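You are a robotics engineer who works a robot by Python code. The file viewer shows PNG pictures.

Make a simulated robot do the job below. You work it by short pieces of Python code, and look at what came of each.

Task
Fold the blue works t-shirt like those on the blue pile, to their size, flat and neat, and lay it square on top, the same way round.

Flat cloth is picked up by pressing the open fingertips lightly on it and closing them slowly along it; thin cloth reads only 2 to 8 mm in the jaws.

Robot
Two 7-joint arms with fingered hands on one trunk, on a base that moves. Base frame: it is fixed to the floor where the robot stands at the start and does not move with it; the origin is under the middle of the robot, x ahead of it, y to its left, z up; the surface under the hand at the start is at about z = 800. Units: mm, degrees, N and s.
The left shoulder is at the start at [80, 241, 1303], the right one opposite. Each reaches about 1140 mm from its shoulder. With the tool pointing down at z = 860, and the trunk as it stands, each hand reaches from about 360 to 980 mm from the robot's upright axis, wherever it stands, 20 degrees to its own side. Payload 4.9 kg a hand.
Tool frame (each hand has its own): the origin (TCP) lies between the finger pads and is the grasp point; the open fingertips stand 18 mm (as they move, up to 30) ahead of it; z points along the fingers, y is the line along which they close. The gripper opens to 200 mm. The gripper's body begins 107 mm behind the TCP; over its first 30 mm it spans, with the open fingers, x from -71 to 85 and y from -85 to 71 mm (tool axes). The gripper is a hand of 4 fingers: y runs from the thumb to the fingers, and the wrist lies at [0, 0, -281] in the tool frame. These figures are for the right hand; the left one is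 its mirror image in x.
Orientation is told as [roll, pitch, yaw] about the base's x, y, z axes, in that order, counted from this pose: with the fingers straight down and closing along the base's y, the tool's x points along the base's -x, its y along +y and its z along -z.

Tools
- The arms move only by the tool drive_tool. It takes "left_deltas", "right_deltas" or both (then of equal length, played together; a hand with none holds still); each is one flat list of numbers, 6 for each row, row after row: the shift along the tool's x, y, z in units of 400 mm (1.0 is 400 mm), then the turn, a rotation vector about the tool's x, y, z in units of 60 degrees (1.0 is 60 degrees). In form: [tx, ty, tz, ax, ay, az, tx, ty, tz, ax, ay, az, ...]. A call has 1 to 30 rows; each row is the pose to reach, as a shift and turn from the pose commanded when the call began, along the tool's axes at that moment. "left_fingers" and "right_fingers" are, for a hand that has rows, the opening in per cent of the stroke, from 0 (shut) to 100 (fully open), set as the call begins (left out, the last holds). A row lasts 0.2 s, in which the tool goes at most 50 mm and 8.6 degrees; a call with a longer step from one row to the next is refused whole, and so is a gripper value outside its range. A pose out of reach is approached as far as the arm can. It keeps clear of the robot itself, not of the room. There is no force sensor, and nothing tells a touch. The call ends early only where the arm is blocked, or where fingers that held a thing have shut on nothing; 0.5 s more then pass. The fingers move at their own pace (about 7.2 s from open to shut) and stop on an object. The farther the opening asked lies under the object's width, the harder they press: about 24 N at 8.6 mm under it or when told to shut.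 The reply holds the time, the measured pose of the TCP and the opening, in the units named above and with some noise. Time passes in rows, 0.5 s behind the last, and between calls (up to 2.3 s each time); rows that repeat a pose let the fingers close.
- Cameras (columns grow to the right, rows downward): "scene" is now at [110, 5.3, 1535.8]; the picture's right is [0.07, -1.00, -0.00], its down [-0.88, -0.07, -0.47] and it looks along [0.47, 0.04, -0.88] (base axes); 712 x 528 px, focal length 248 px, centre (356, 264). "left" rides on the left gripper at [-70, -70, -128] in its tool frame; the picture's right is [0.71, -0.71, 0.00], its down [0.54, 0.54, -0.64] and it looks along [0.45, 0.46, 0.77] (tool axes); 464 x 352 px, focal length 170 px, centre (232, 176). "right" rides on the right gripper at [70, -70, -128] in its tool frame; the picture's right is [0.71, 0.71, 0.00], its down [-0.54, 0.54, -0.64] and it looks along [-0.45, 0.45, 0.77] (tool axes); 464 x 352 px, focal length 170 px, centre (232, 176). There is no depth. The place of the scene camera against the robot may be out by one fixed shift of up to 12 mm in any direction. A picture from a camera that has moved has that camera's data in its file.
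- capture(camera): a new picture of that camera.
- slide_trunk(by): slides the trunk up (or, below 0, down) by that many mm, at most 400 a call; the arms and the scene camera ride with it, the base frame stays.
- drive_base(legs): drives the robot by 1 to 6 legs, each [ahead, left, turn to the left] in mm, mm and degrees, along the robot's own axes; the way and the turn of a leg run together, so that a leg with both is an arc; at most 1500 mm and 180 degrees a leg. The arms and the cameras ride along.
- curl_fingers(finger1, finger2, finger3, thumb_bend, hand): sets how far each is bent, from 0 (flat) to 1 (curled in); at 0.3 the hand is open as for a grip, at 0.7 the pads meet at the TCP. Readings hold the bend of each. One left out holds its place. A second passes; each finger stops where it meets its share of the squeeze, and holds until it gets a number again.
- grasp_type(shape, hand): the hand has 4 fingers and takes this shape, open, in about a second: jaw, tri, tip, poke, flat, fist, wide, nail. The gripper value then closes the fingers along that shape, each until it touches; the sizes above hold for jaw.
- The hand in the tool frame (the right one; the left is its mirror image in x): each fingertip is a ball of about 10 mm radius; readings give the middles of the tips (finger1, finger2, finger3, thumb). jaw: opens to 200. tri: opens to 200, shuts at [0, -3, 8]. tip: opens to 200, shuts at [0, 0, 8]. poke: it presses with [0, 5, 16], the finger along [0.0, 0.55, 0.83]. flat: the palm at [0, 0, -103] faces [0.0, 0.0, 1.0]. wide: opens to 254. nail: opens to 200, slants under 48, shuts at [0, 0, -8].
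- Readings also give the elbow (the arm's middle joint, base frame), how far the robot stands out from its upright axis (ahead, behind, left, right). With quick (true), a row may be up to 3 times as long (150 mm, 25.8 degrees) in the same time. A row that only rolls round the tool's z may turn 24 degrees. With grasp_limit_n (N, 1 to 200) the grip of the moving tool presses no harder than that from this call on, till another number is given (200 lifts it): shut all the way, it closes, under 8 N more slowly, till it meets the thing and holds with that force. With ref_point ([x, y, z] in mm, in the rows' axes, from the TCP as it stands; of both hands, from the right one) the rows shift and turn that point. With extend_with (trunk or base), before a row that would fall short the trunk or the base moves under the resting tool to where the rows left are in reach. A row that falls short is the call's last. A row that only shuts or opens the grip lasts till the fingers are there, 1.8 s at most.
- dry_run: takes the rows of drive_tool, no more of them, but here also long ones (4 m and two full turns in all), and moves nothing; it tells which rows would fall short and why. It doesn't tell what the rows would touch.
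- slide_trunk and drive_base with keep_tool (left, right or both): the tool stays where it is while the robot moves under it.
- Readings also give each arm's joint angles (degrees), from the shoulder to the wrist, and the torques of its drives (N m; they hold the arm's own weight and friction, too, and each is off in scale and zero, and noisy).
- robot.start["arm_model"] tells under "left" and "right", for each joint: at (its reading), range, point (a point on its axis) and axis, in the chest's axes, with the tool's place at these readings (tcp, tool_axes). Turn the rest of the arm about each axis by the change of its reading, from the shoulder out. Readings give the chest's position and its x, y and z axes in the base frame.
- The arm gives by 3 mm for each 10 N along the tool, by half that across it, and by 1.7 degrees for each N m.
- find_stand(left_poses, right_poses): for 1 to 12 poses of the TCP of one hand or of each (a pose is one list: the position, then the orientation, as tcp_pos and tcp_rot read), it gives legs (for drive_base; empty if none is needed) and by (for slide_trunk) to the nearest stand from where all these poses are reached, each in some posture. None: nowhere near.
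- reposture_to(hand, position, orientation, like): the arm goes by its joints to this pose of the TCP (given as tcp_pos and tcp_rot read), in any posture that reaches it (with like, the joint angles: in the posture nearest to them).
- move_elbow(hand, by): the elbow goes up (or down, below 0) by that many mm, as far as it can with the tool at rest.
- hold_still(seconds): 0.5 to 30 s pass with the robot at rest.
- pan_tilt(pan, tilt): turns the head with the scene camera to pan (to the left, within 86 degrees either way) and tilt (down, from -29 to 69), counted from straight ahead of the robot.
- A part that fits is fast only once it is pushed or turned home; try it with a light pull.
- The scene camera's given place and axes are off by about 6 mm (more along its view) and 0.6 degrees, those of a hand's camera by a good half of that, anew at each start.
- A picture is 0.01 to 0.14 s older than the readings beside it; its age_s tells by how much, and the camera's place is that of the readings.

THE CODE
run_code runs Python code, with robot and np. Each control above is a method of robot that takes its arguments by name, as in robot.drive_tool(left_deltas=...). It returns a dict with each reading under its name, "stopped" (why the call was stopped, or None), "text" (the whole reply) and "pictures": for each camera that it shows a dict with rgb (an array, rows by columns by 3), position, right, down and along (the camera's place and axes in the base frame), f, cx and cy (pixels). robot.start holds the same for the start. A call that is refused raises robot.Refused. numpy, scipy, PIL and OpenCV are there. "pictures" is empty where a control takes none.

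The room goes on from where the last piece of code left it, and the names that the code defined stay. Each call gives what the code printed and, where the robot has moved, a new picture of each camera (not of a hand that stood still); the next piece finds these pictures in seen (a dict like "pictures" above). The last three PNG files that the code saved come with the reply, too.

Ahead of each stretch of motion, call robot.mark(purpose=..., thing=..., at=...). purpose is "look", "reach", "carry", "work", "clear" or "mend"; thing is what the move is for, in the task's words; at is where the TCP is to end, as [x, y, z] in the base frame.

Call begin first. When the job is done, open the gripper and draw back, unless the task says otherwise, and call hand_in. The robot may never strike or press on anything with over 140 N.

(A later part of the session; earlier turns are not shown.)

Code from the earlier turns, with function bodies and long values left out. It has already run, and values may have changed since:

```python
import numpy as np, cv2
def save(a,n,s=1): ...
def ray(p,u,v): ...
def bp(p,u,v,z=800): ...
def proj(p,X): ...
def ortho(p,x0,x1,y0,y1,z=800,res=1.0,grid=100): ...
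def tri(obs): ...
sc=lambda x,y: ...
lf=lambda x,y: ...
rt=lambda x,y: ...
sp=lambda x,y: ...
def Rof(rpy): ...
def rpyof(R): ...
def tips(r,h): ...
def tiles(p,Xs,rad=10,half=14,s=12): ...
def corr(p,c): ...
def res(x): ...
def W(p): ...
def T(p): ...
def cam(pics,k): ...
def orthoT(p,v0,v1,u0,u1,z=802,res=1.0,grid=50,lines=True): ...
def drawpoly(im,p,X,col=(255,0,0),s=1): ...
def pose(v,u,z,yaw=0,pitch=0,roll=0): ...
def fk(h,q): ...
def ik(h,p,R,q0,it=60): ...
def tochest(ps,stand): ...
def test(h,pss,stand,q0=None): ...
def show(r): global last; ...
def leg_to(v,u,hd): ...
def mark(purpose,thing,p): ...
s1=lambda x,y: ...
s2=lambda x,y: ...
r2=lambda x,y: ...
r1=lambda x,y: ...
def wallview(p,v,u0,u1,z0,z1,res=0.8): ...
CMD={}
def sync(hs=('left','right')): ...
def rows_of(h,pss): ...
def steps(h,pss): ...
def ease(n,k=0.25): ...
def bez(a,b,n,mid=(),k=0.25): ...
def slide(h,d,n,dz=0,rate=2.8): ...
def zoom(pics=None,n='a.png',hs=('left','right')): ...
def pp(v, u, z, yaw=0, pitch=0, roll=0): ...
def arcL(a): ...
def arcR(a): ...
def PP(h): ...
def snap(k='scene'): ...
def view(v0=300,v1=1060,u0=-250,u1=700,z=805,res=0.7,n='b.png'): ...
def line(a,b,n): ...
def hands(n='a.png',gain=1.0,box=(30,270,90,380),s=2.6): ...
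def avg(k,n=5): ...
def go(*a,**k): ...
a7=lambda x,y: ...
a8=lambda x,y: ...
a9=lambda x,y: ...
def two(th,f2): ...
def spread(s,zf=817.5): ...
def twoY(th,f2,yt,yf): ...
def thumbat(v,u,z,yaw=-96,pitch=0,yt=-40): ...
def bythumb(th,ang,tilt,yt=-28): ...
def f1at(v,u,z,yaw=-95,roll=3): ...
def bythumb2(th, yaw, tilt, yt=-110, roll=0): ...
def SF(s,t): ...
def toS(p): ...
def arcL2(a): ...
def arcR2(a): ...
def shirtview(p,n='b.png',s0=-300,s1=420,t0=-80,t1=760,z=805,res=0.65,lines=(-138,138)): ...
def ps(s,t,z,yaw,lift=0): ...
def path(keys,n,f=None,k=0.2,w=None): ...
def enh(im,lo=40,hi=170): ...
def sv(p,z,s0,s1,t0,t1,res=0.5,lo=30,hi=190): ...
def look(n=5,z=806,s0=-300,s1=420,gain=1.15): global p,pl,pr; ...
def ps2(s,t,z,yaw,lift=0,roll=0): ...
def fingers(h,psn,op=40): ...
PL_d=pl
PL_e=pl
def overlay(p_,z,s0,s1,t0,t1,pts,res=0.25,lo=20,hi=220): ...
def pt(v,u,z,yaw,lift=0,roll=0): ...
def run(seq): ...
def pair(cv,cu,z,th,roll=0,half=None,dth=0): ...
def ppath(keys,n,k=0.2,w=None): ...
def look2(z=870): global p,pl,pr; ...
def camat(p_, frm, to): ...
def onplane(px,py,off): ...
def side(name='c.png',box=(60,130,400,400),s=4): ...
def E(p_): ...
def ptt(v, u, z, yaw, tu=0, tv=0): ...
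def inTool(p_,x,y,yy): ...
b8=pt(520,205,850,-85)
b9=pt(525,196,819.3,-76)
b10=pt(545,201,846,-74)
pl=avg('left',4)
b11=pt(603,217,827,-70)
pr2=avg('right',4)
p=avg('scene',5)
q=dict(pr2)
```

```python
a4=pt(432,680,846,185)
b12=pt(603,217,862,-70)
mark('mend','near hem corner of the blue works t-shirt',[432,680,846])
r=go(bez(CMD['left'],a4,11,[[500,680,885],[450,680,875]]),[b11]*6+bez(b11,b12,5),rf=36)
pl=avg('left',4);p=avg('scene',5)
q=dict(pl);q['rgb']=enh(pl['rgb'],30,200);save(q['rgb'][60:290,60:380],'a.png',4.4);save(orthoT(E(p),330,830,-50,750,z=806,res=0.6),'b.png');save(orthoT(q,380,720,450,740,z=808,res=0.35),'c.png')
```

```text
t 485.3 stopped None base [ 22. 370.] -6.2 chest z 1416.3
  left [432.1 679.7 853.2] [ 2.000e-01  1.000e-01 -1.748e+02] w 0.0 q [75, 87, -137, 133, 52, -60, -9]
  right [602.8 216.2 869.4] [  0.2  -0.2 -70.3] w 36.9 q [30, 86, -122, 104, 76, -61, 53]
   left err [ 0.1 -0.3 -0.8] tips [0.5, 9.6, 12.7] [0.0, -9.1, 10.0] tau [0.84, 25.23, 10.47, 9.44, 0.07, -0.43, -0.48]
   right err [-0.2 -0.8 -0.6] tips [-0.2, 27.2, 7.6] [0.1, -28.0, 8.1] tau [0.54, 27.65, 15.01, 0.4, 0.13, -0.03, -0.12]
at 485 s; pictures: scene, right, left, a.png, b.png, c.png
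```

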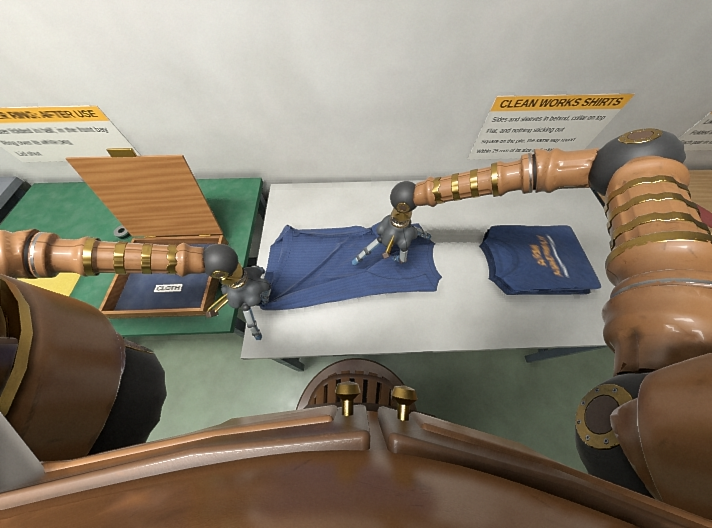

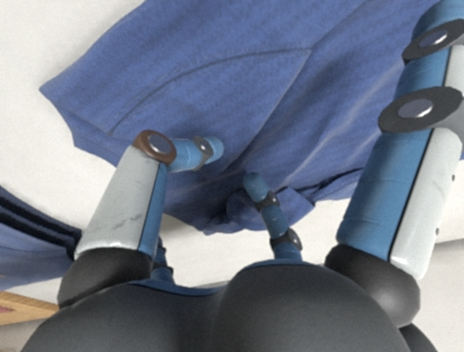

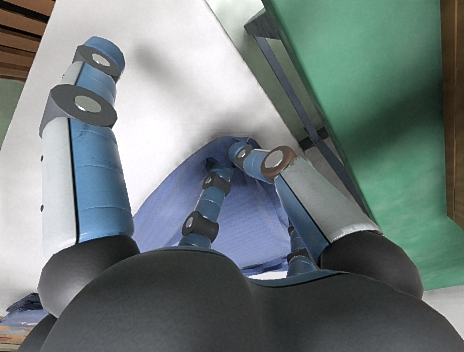

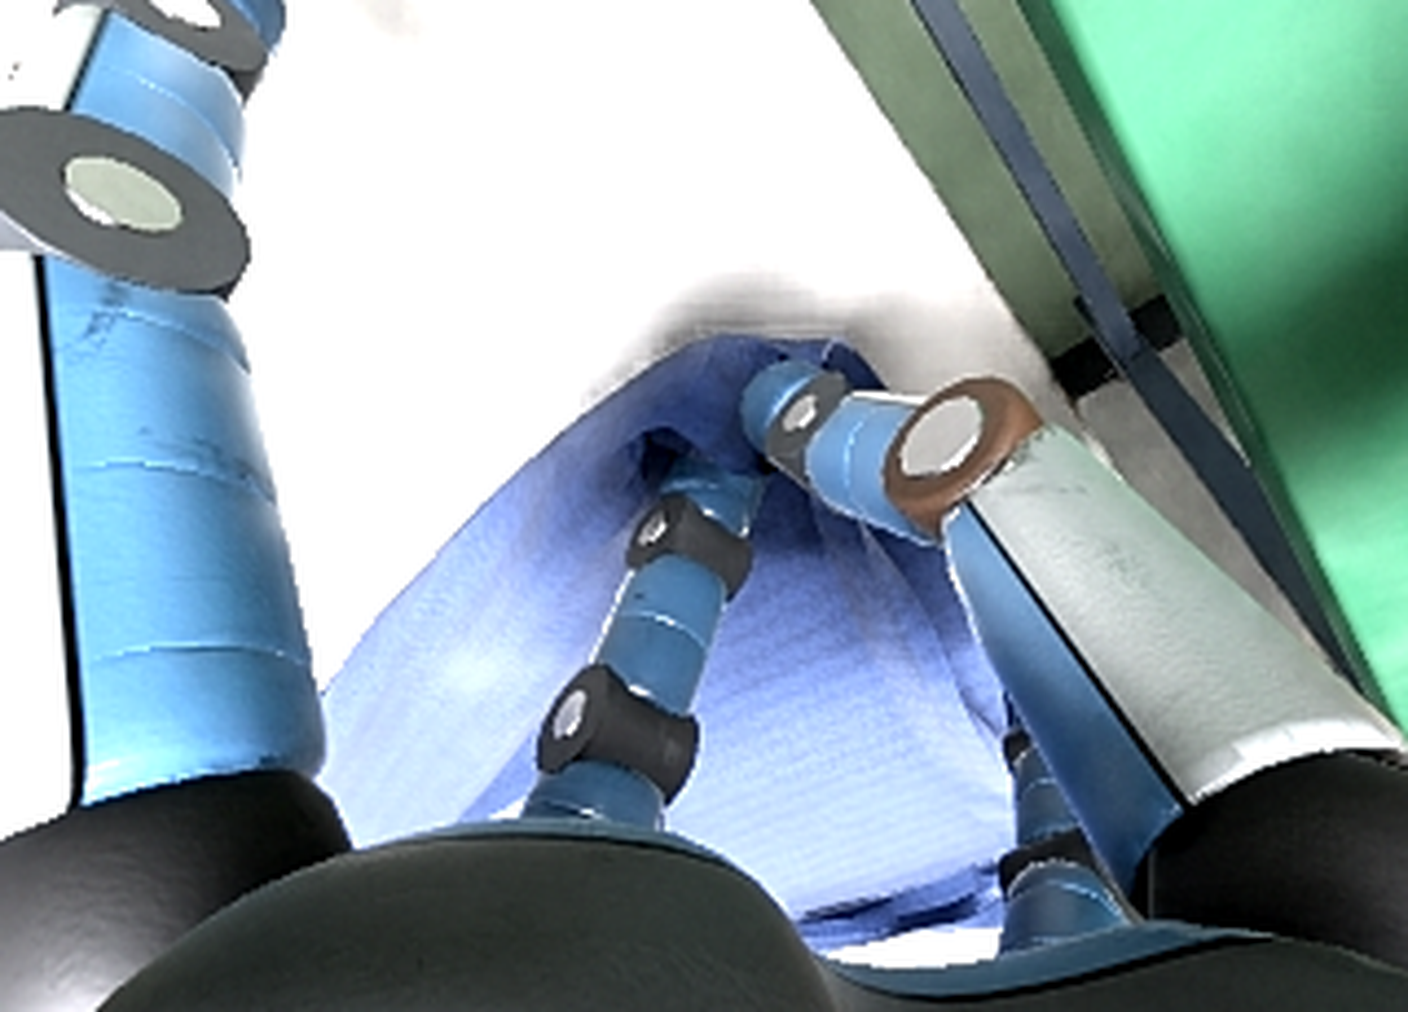

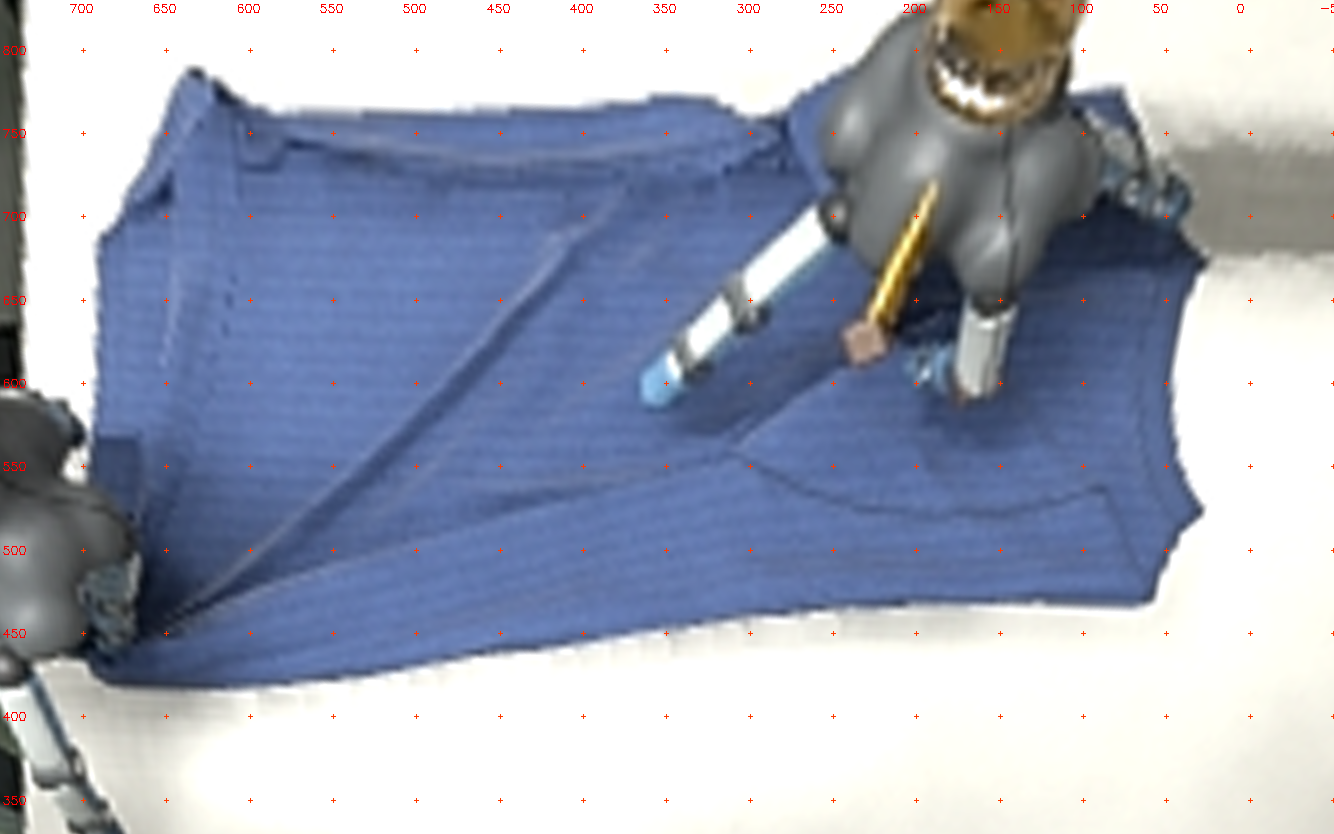

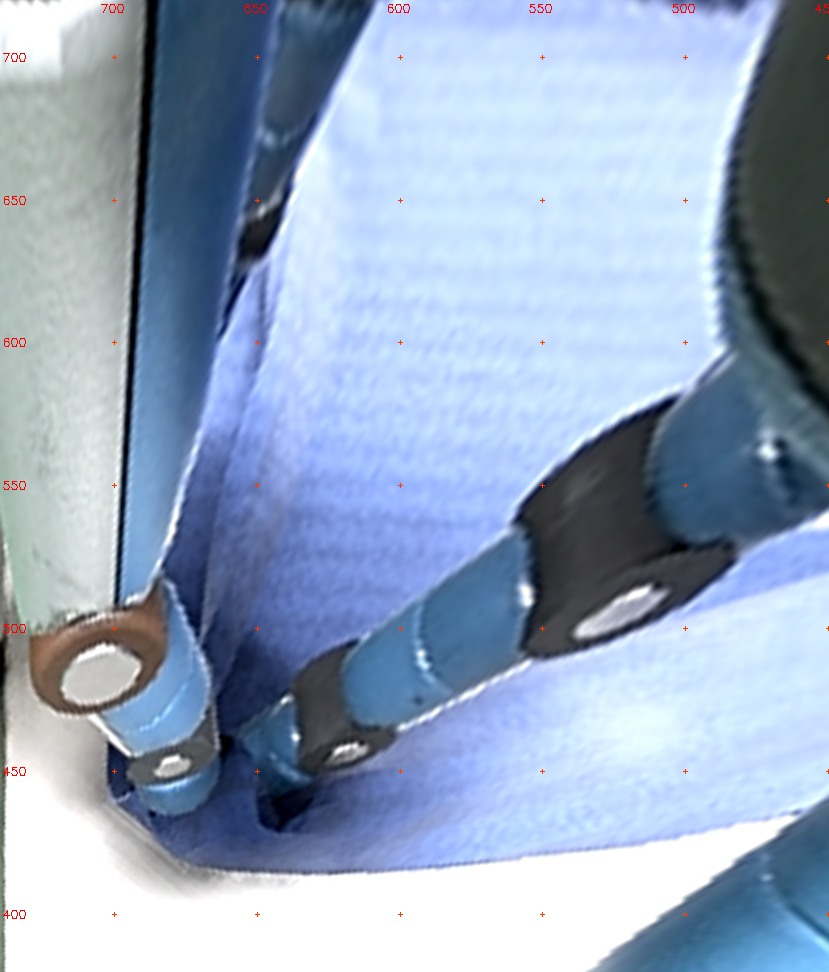

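```python
a5=pt(424,672,823,185);a6=pt(420,668,872,185)
b13=pt(745,215,885,-110)
mark('reach','near hem corner and far sleeve of the blue works t-shirt',[420,668,872])
r=go(bez(CMD['left'],a5,4),None)
r=go([a5]*7+bez(a5,a6,5),bez(CMD['right'],b13,12,[[650,217,895]]),lf=42)
pl=avg('left',4);p=avg('scene',5);pr=avg('right',4)
q=dict(pl);q['rgb']=enh(pl['rgb'],30,200);save(q['rgb'][60:290,60:380],'a.png',4.4);save(orthoT(E(p),330,830,-50,750,z=806,res=0.6),'b.png');save(orthoT(q,340,620,500,740,z=808,res=0.3),'c.png')
```

```text
t 486.6 stopped None base [ 22. 370.] -6.2 chest z 1416.3
  left [423.8 672.3 830. ] [ 2.000e-01  1.000e-01 -1.748e+02] w 0.0 q [75, 84, -139, 132, 48, -60, -7]
  right [602.8 216.3 869.2] [  0.2  -0.2 -70.3] w 36.9 q [30, 86, -122, 104, 76, -61, 53]
   left err [-0.2  0.3 -1. ] tips [0.5, 9.6, 12.7] [0.0, -9.1, 10.0] tau [0.22, 24.13, 10.64, 10.18, 0.0, -0.3, -0.43]
   right err [-0.2 -0.7 -0.8] tips [-0.2, 27.2, 7.6] [0.1, -28.0, 8.1] tau [0.06, 27.72, 14.52, 0.53, 0.06, 0.06, 0.0]
t 490.1 stopped None base [ 22. 370.] -6.2 chest z 1416.2
  left [420.2 668.1 879. ] [ 2.000e-01  1.000e-01 -1.748e+02] w 41.7 q [75, 89, -136, 137, 52, -62, -6]
  right [745.3 213.5 892.2] [   0.    -0.3 -110. ] w 36.9 q [23, 83, -113, 79, 87, -66, 73]
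   left err [ 0.2  0.1 -1. ] tips [-0.4, 31.0, 7.9] [0.2, -30.8, 7.6] tau [-0.64, 23.82, 11.08, 10.14, 0.01, -0.23, -0.42]
   right err [ 0.3 -1.5 -0.8] tips [-0.2, 27.2, 7.6] [0.1, -28.0, 8.1] tau [0.57, 32.96, 15.14, -1.27, 0.11, 0.03, -0.08]
at 490 s; pictures: scene, right, left, a.png, b.png, c.png
```

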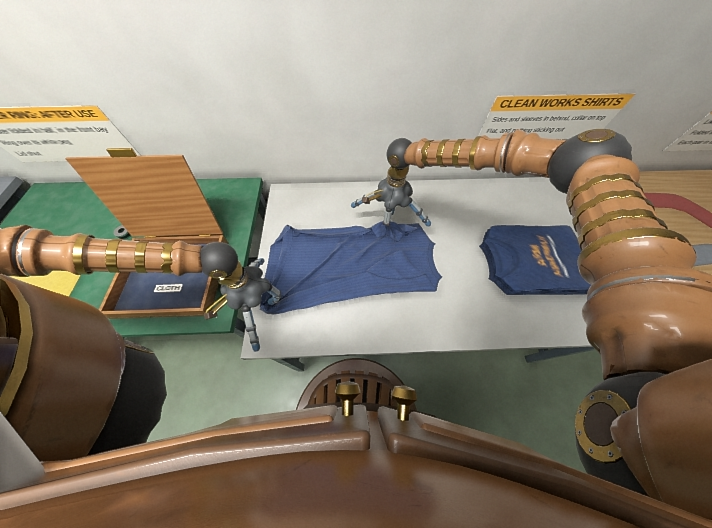

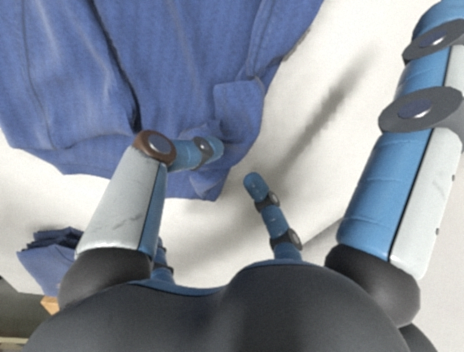

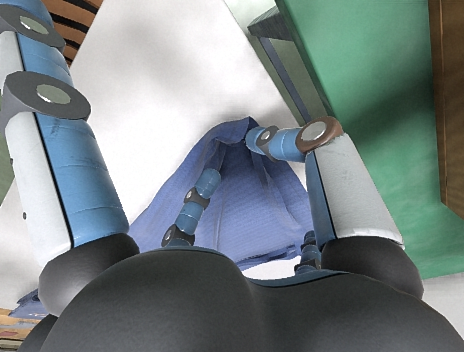

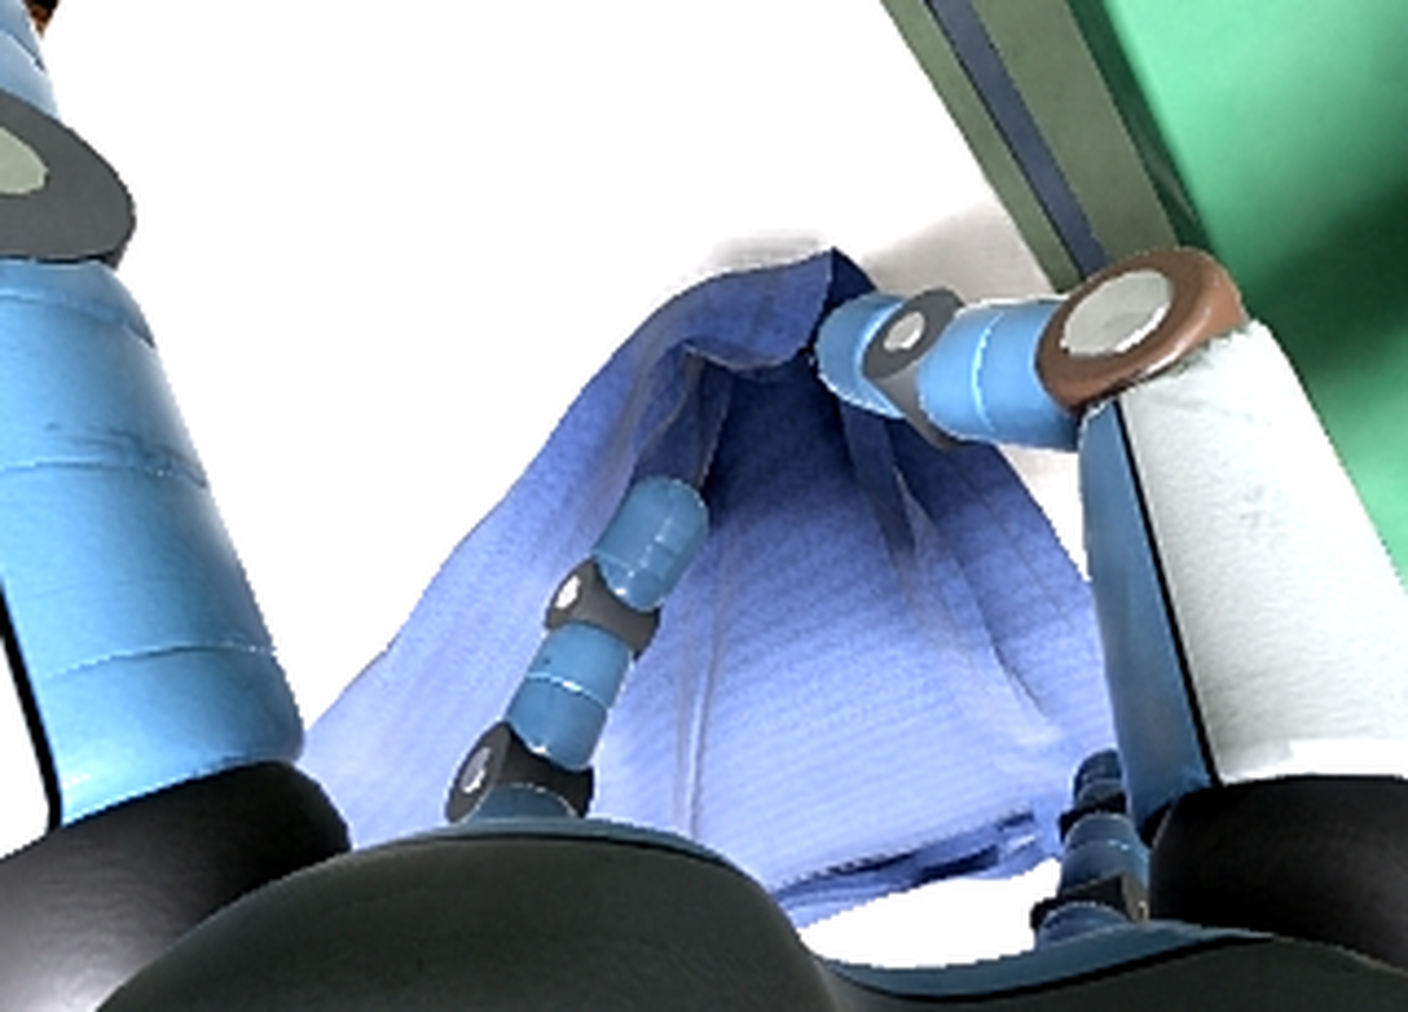

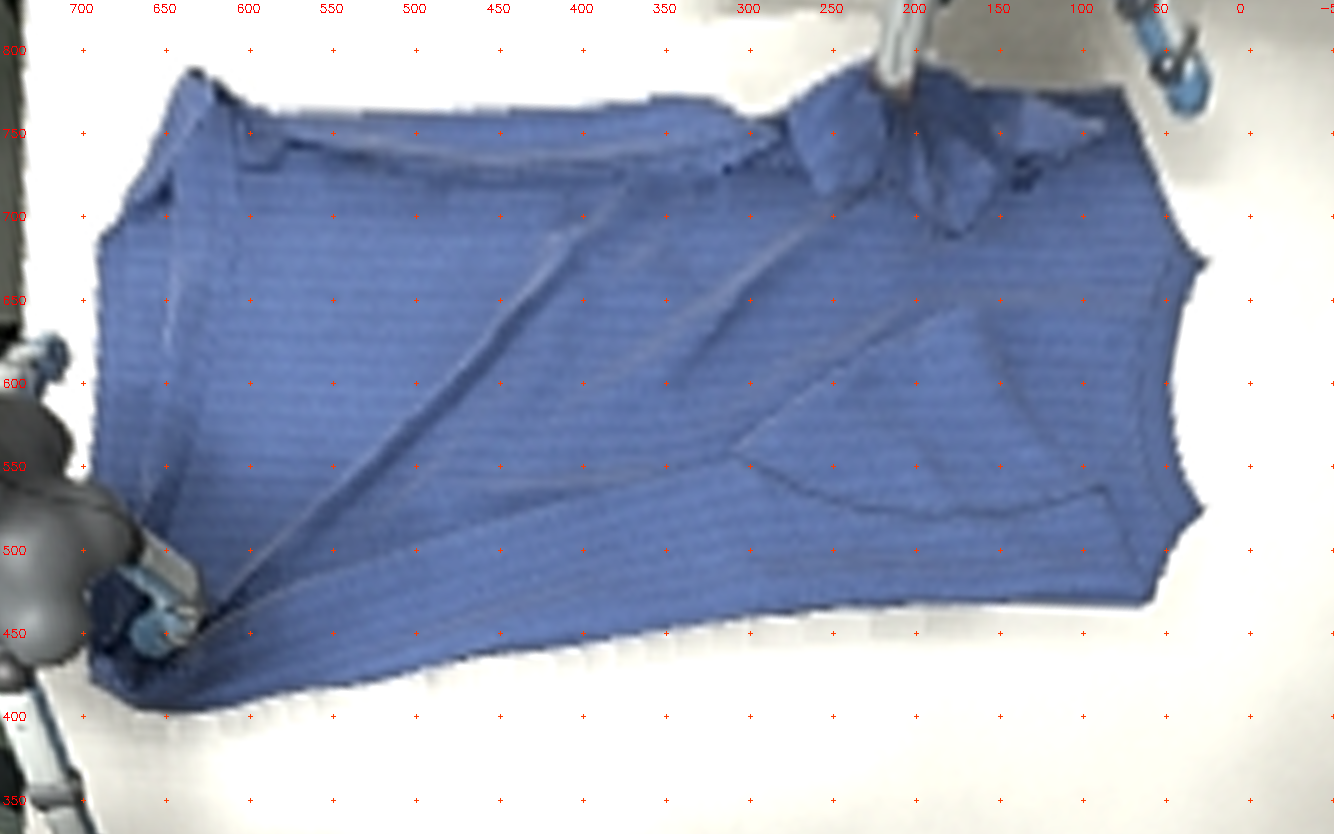

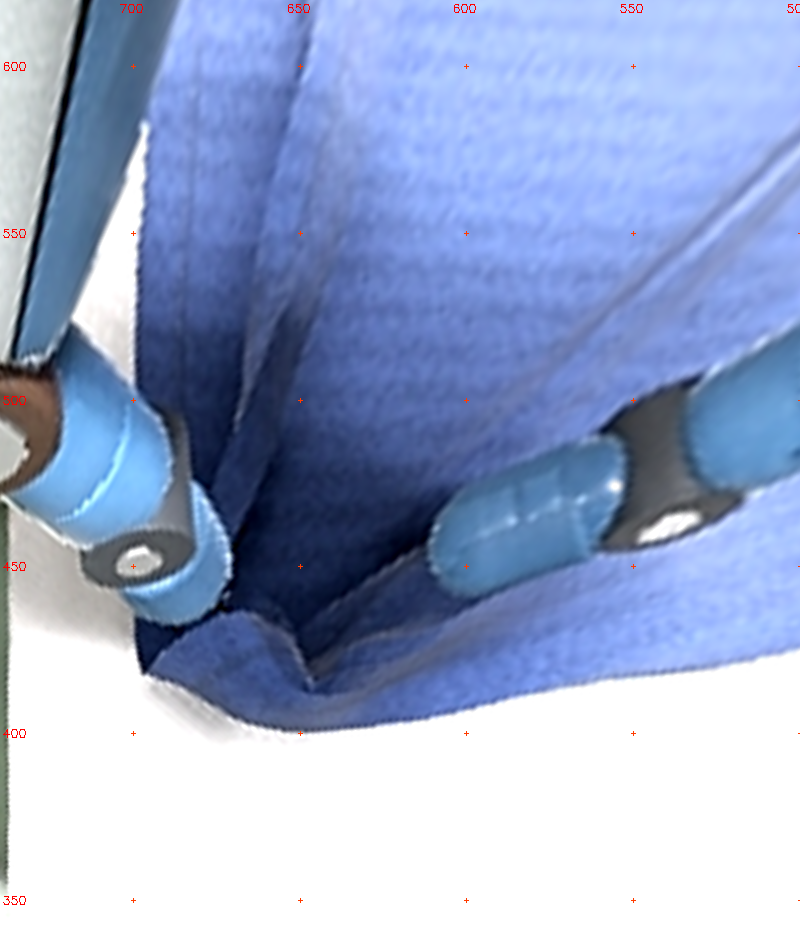

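```python
pl=avg('left',10)
save(enh(pl['rgb'][108:178,190:280],20,140),'a.png',14)
for nm in ('PL_a','PL_b','PL_c','PL_d','PL_e'): print(nm,T(globals()[nm]['position']).round())
save(np.hstack([enh(PL_d['rgb'][80:240,140:340],20,200),enh(PL_e['rgb'][80:240,140:340],20,200)]),'b.png',4)
```

```text
PL_a [ 379.  381. 1062.]
PL_b [ 415.  427. 1051.]
PL_c [ 294.    3. 1041.]
PL_d [289. -88. 994.]
PL_e [322. -92. 951.]
at 490 s; pictures: a.png, b.png
```

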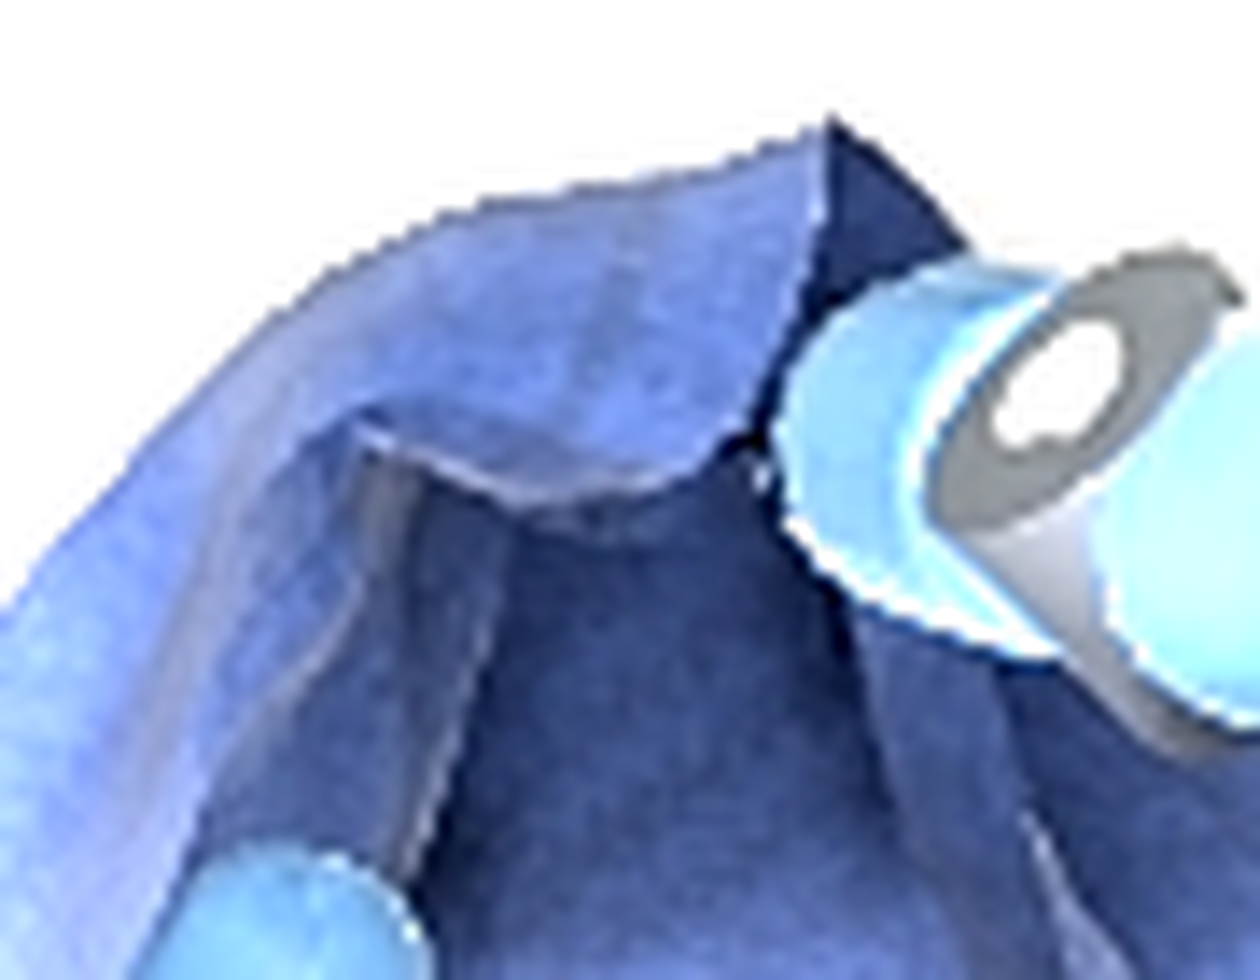

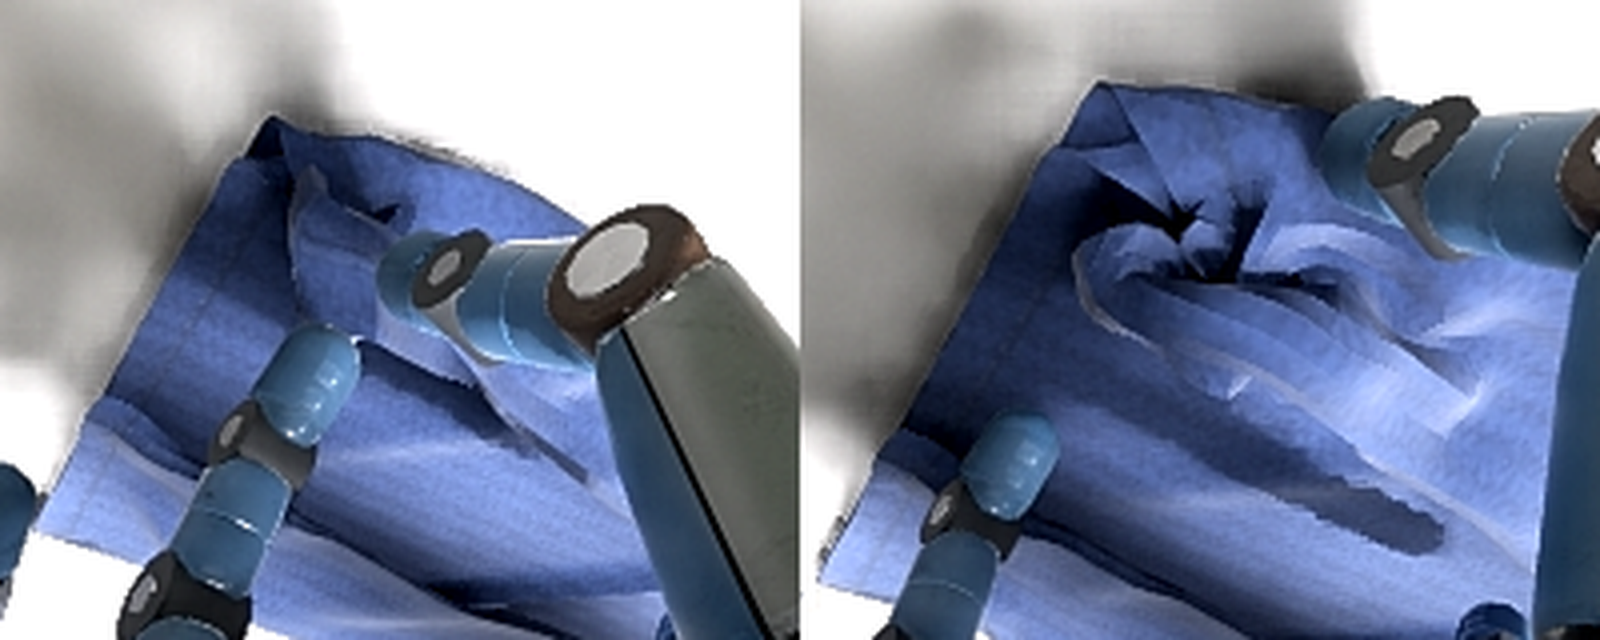

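```python
a7=pt(416,650,825,178)
mark('reach','near hem corner of the blue works t-shirt',[416,650,825])
r=go(bez(CMD['left'],a7,6,[[417,652,850]]),None,lf=30)
r=go([a7]*3,None,lf=0,grasp_limit_n=8)
a8=pt(540,655,850,188)
mark('mend','near flap of the blue works t-shirt',[560,655,826])
r=go(bez(a7,a8,11,[[425,654,875],[490,655,880]]),None)
pl=avg('left',4);p=avg('scene',5)
q=dict(pl);q['rgb']=enh(pl['rgb'],30,200);save(q['rgb'][30:290,0:340],'a.png',4);save(orthoT(E(p),330,830,-50,750,z=806,res=0.6),'b.png');save(orthoT(q,400,680,450,740,z=806,res=0.3),'c.png')
```

```text
t 491.7 stopped None base [ 22. 370.] -6.2 chest z 1416.2
  left [416.  650.4 832.2] [1.000e-01 0.000e+00 1.778e+02] w 31.2 q [72, 84, -140, 133, 47, -61, -10]
  right [745.3 213.5 892.3] [   0.    -0.3 -110. ] w 36.9 q [23, 83, -113, 79, 87, -66, 73]
   left err [ 0.   0.4 -0.8] tips [0.2, 24.2, 7.6] [-0.2, -25.4, 8.4] tau [-1.15, 23.9, 10.26, 10.54, 0.0, -0.31, -0.4]
   right err [ 0.3 -1.5 -0.7] tips [-0.2, 27.2, 7.6] [0.1, -28.0, 8.1] tau [0.64, 33.21, 15.68, -1.24, 0.05, 0.16, -0.01]
t 494.4 stopped None base [ 22. 370.] -6.2 chest z 1416.2
  left [416.1 650.4 832.3] [1.000e-01 0.000e+00 1.778e+02] w 0.0 q [72, 84, -140, 133, 47, -61, -10]
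  right [745.2 213.4 892.3] [   0.    -0.3 -110. ] w 36.9 q [23, 83, -113, 79, 87, -66, 73]
   left err [ 0.1  0.4 -0.7] tips [0.1, 5.9, 11.8] [-0.2, -10.9, 11.8] tau [-0.05, 23.72, 10.69, 9.96, -0.05, -0.36, -0.43]
   right err [ 0.2 -1.6 -0.7] tips [-0.2, 27.2, 7.6] [0.1, -28.0, 8.1] tau [0.53, 33.27, 15.34, -1.39, 0.04, 0.1, -0.03]
t 497.1 stopped None base [ 22. 370.] -6.2 chest z 1417.0
  left [540.4 655.6 857.2] [  -0.2    0.3 -172. ] w 0.0 q [66, 86, -129, 121, 64, -60, -12]
  right [745.2 213.6 892.3] [   0.    -0.3 -110. ] w 36.9 q [23, 83, -113, 79, 87, -66, 73]
   left err [ 0.4  0.6 -0.8] tips [0.1, 5.9, 11.8] [0.0, -11.8, 11.2] tau [-0.45, 27.27, 13.82, 7.3, -0.1, -0.41, -0.46]
   right err [ 0.2 -1.4 -0.7] tips [-0.2, 27.2, 7.6] [0.1, -28.0, 8.1] tau [0.58, 32.81, 15.32, -1.33, -0.03, 0.05, -0.06]
at 500 s; pictures: scene, left, a.png, b.png, c.png
```

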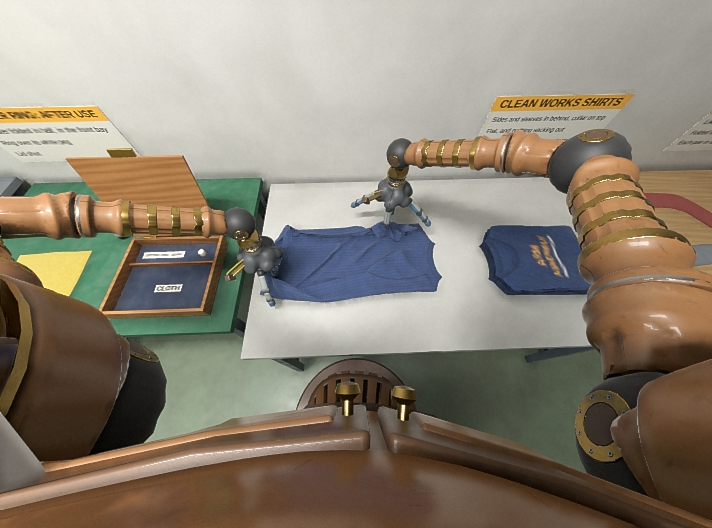

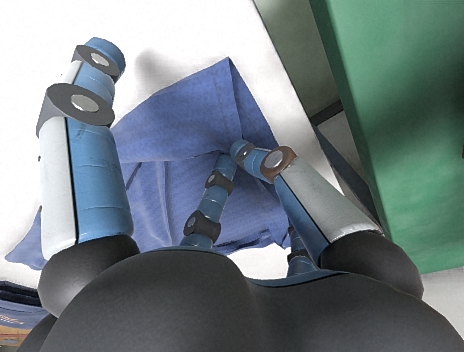

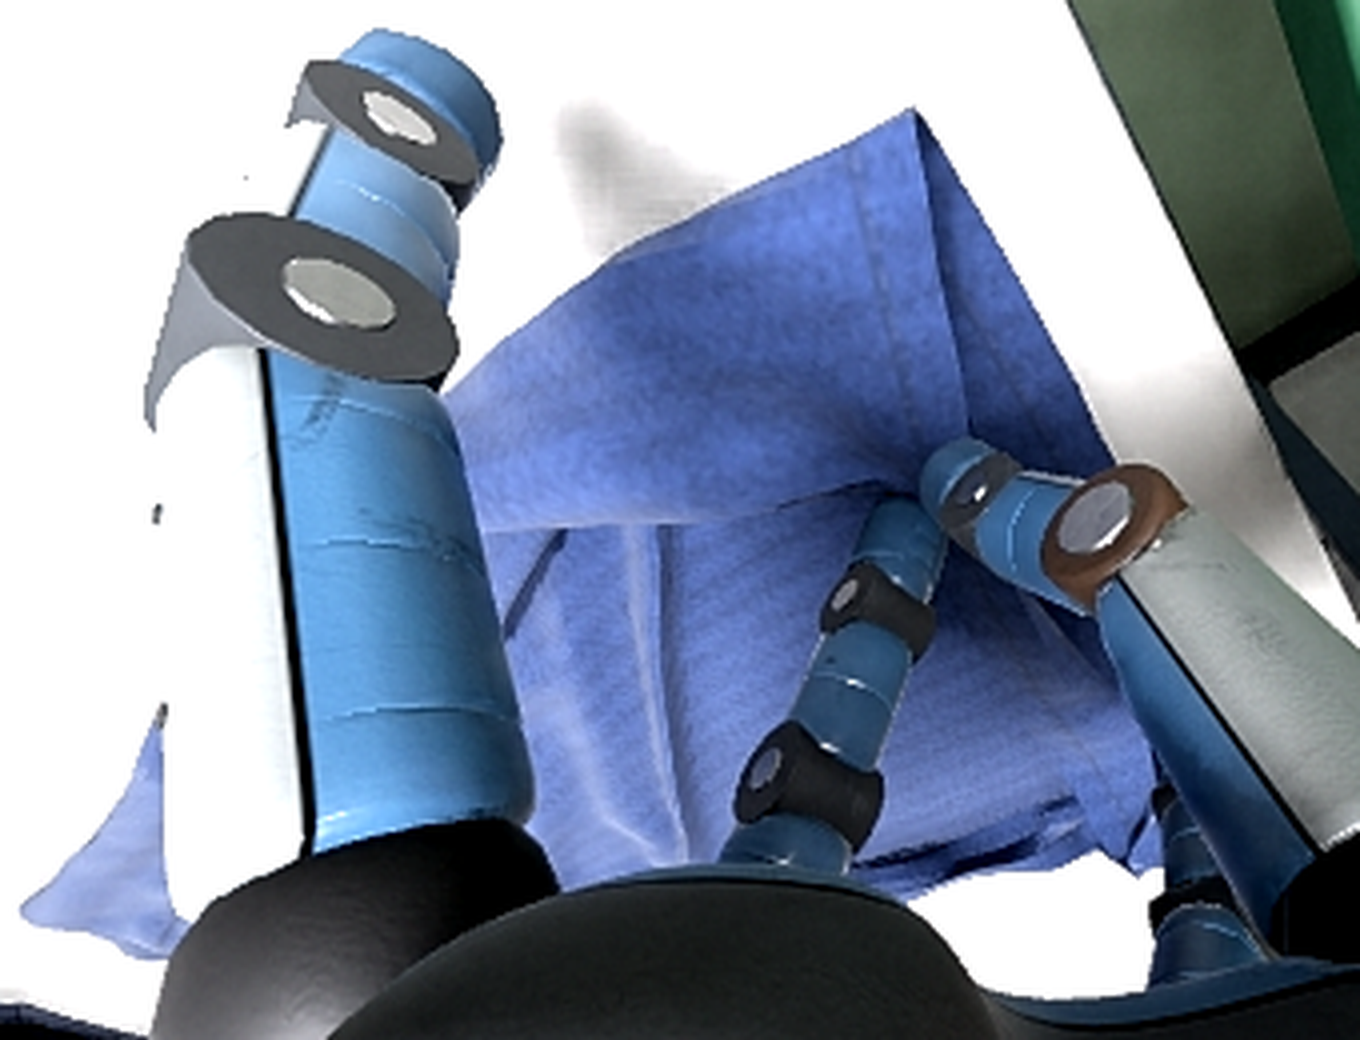

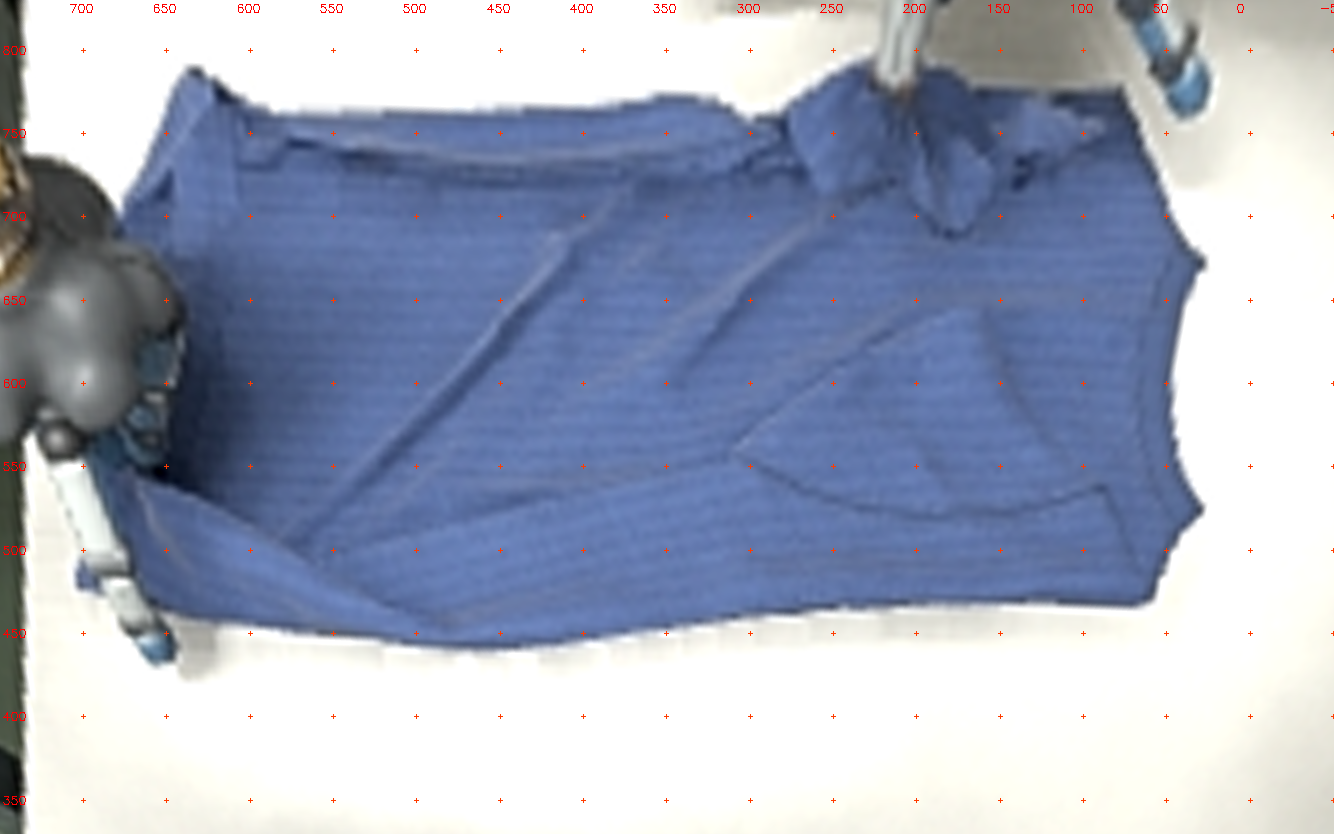

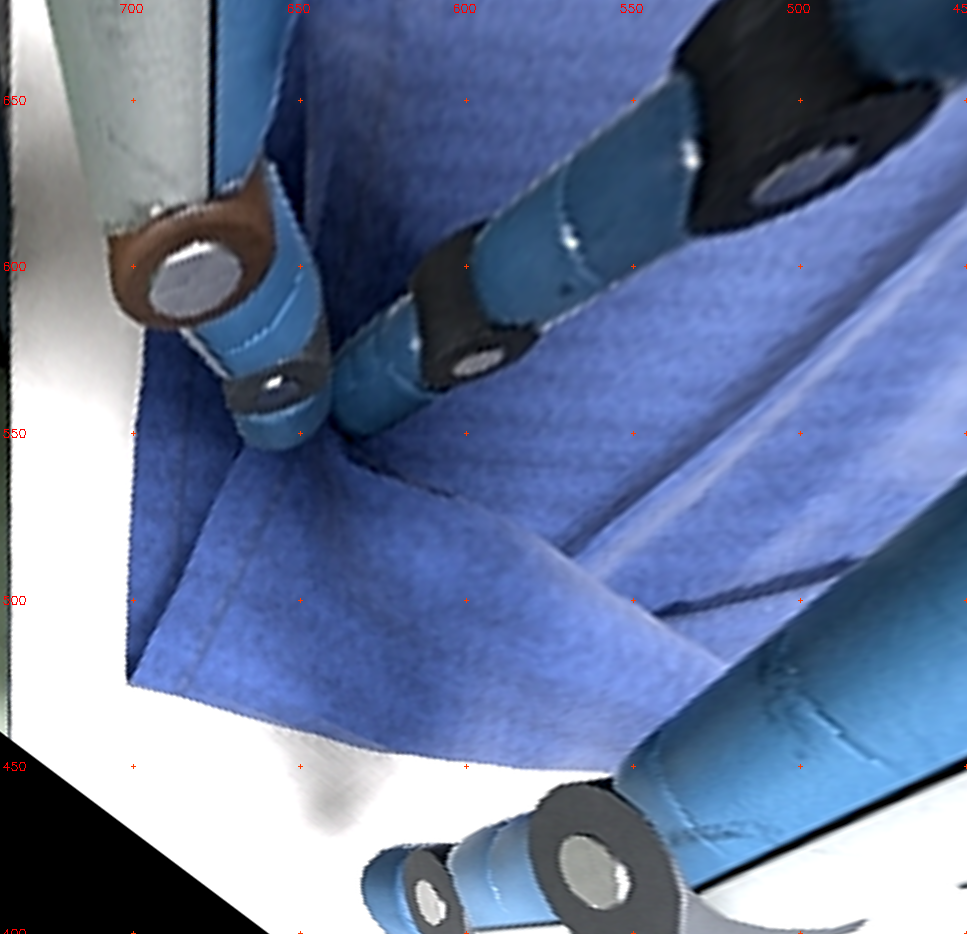

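```python
a9=ptt(552,690,838,184,8)
r=go(bez(CMD['left'],a9,6,[[546,684,856]]),None)
pl=avg('left',4);p=avg('scene',5)
q=dict(pl);q['rgb']=enh(pl['rgb'],30,200);save(q['rgb'][30:290,0:340],'a.png',4);save(orthoT(E(p),330,830,-50,750,z=806,res=0.6),'b.png')
```

```text
t 502.6 stopped None base [ 22. 370.] -6.2 chest z 1417.0
  left [552.  689.1 845.2] [  -7.9    0.6 -176.2] w 0.0 q [62, 88, -131, 118, 62, -64, -14]
  right [745.4 213.4 892.1] [   0.    -0.3 -110. ] w 36.9 q [23, 83, -113, 79, 87, -66, 73]
   left err [-0.   0.2 -0.7] tips [0.1, 5.9, 11.8] [-0.4, -11.1, 11.8] tau [-0.34, 28.37, 12.89, 7.2, -0.13, -0.7, -0.37]
   right err [ 0.4 -1.6 -0.9] tips [-0.2, 27.2, 7.6] [0.1, -28.0, 8.1] tau [0.27, 33.06, 15.31, -0.73, 0.04, 0.09, 0.01]
at 503 s; pictures: scene, left, a.png, b.png
```

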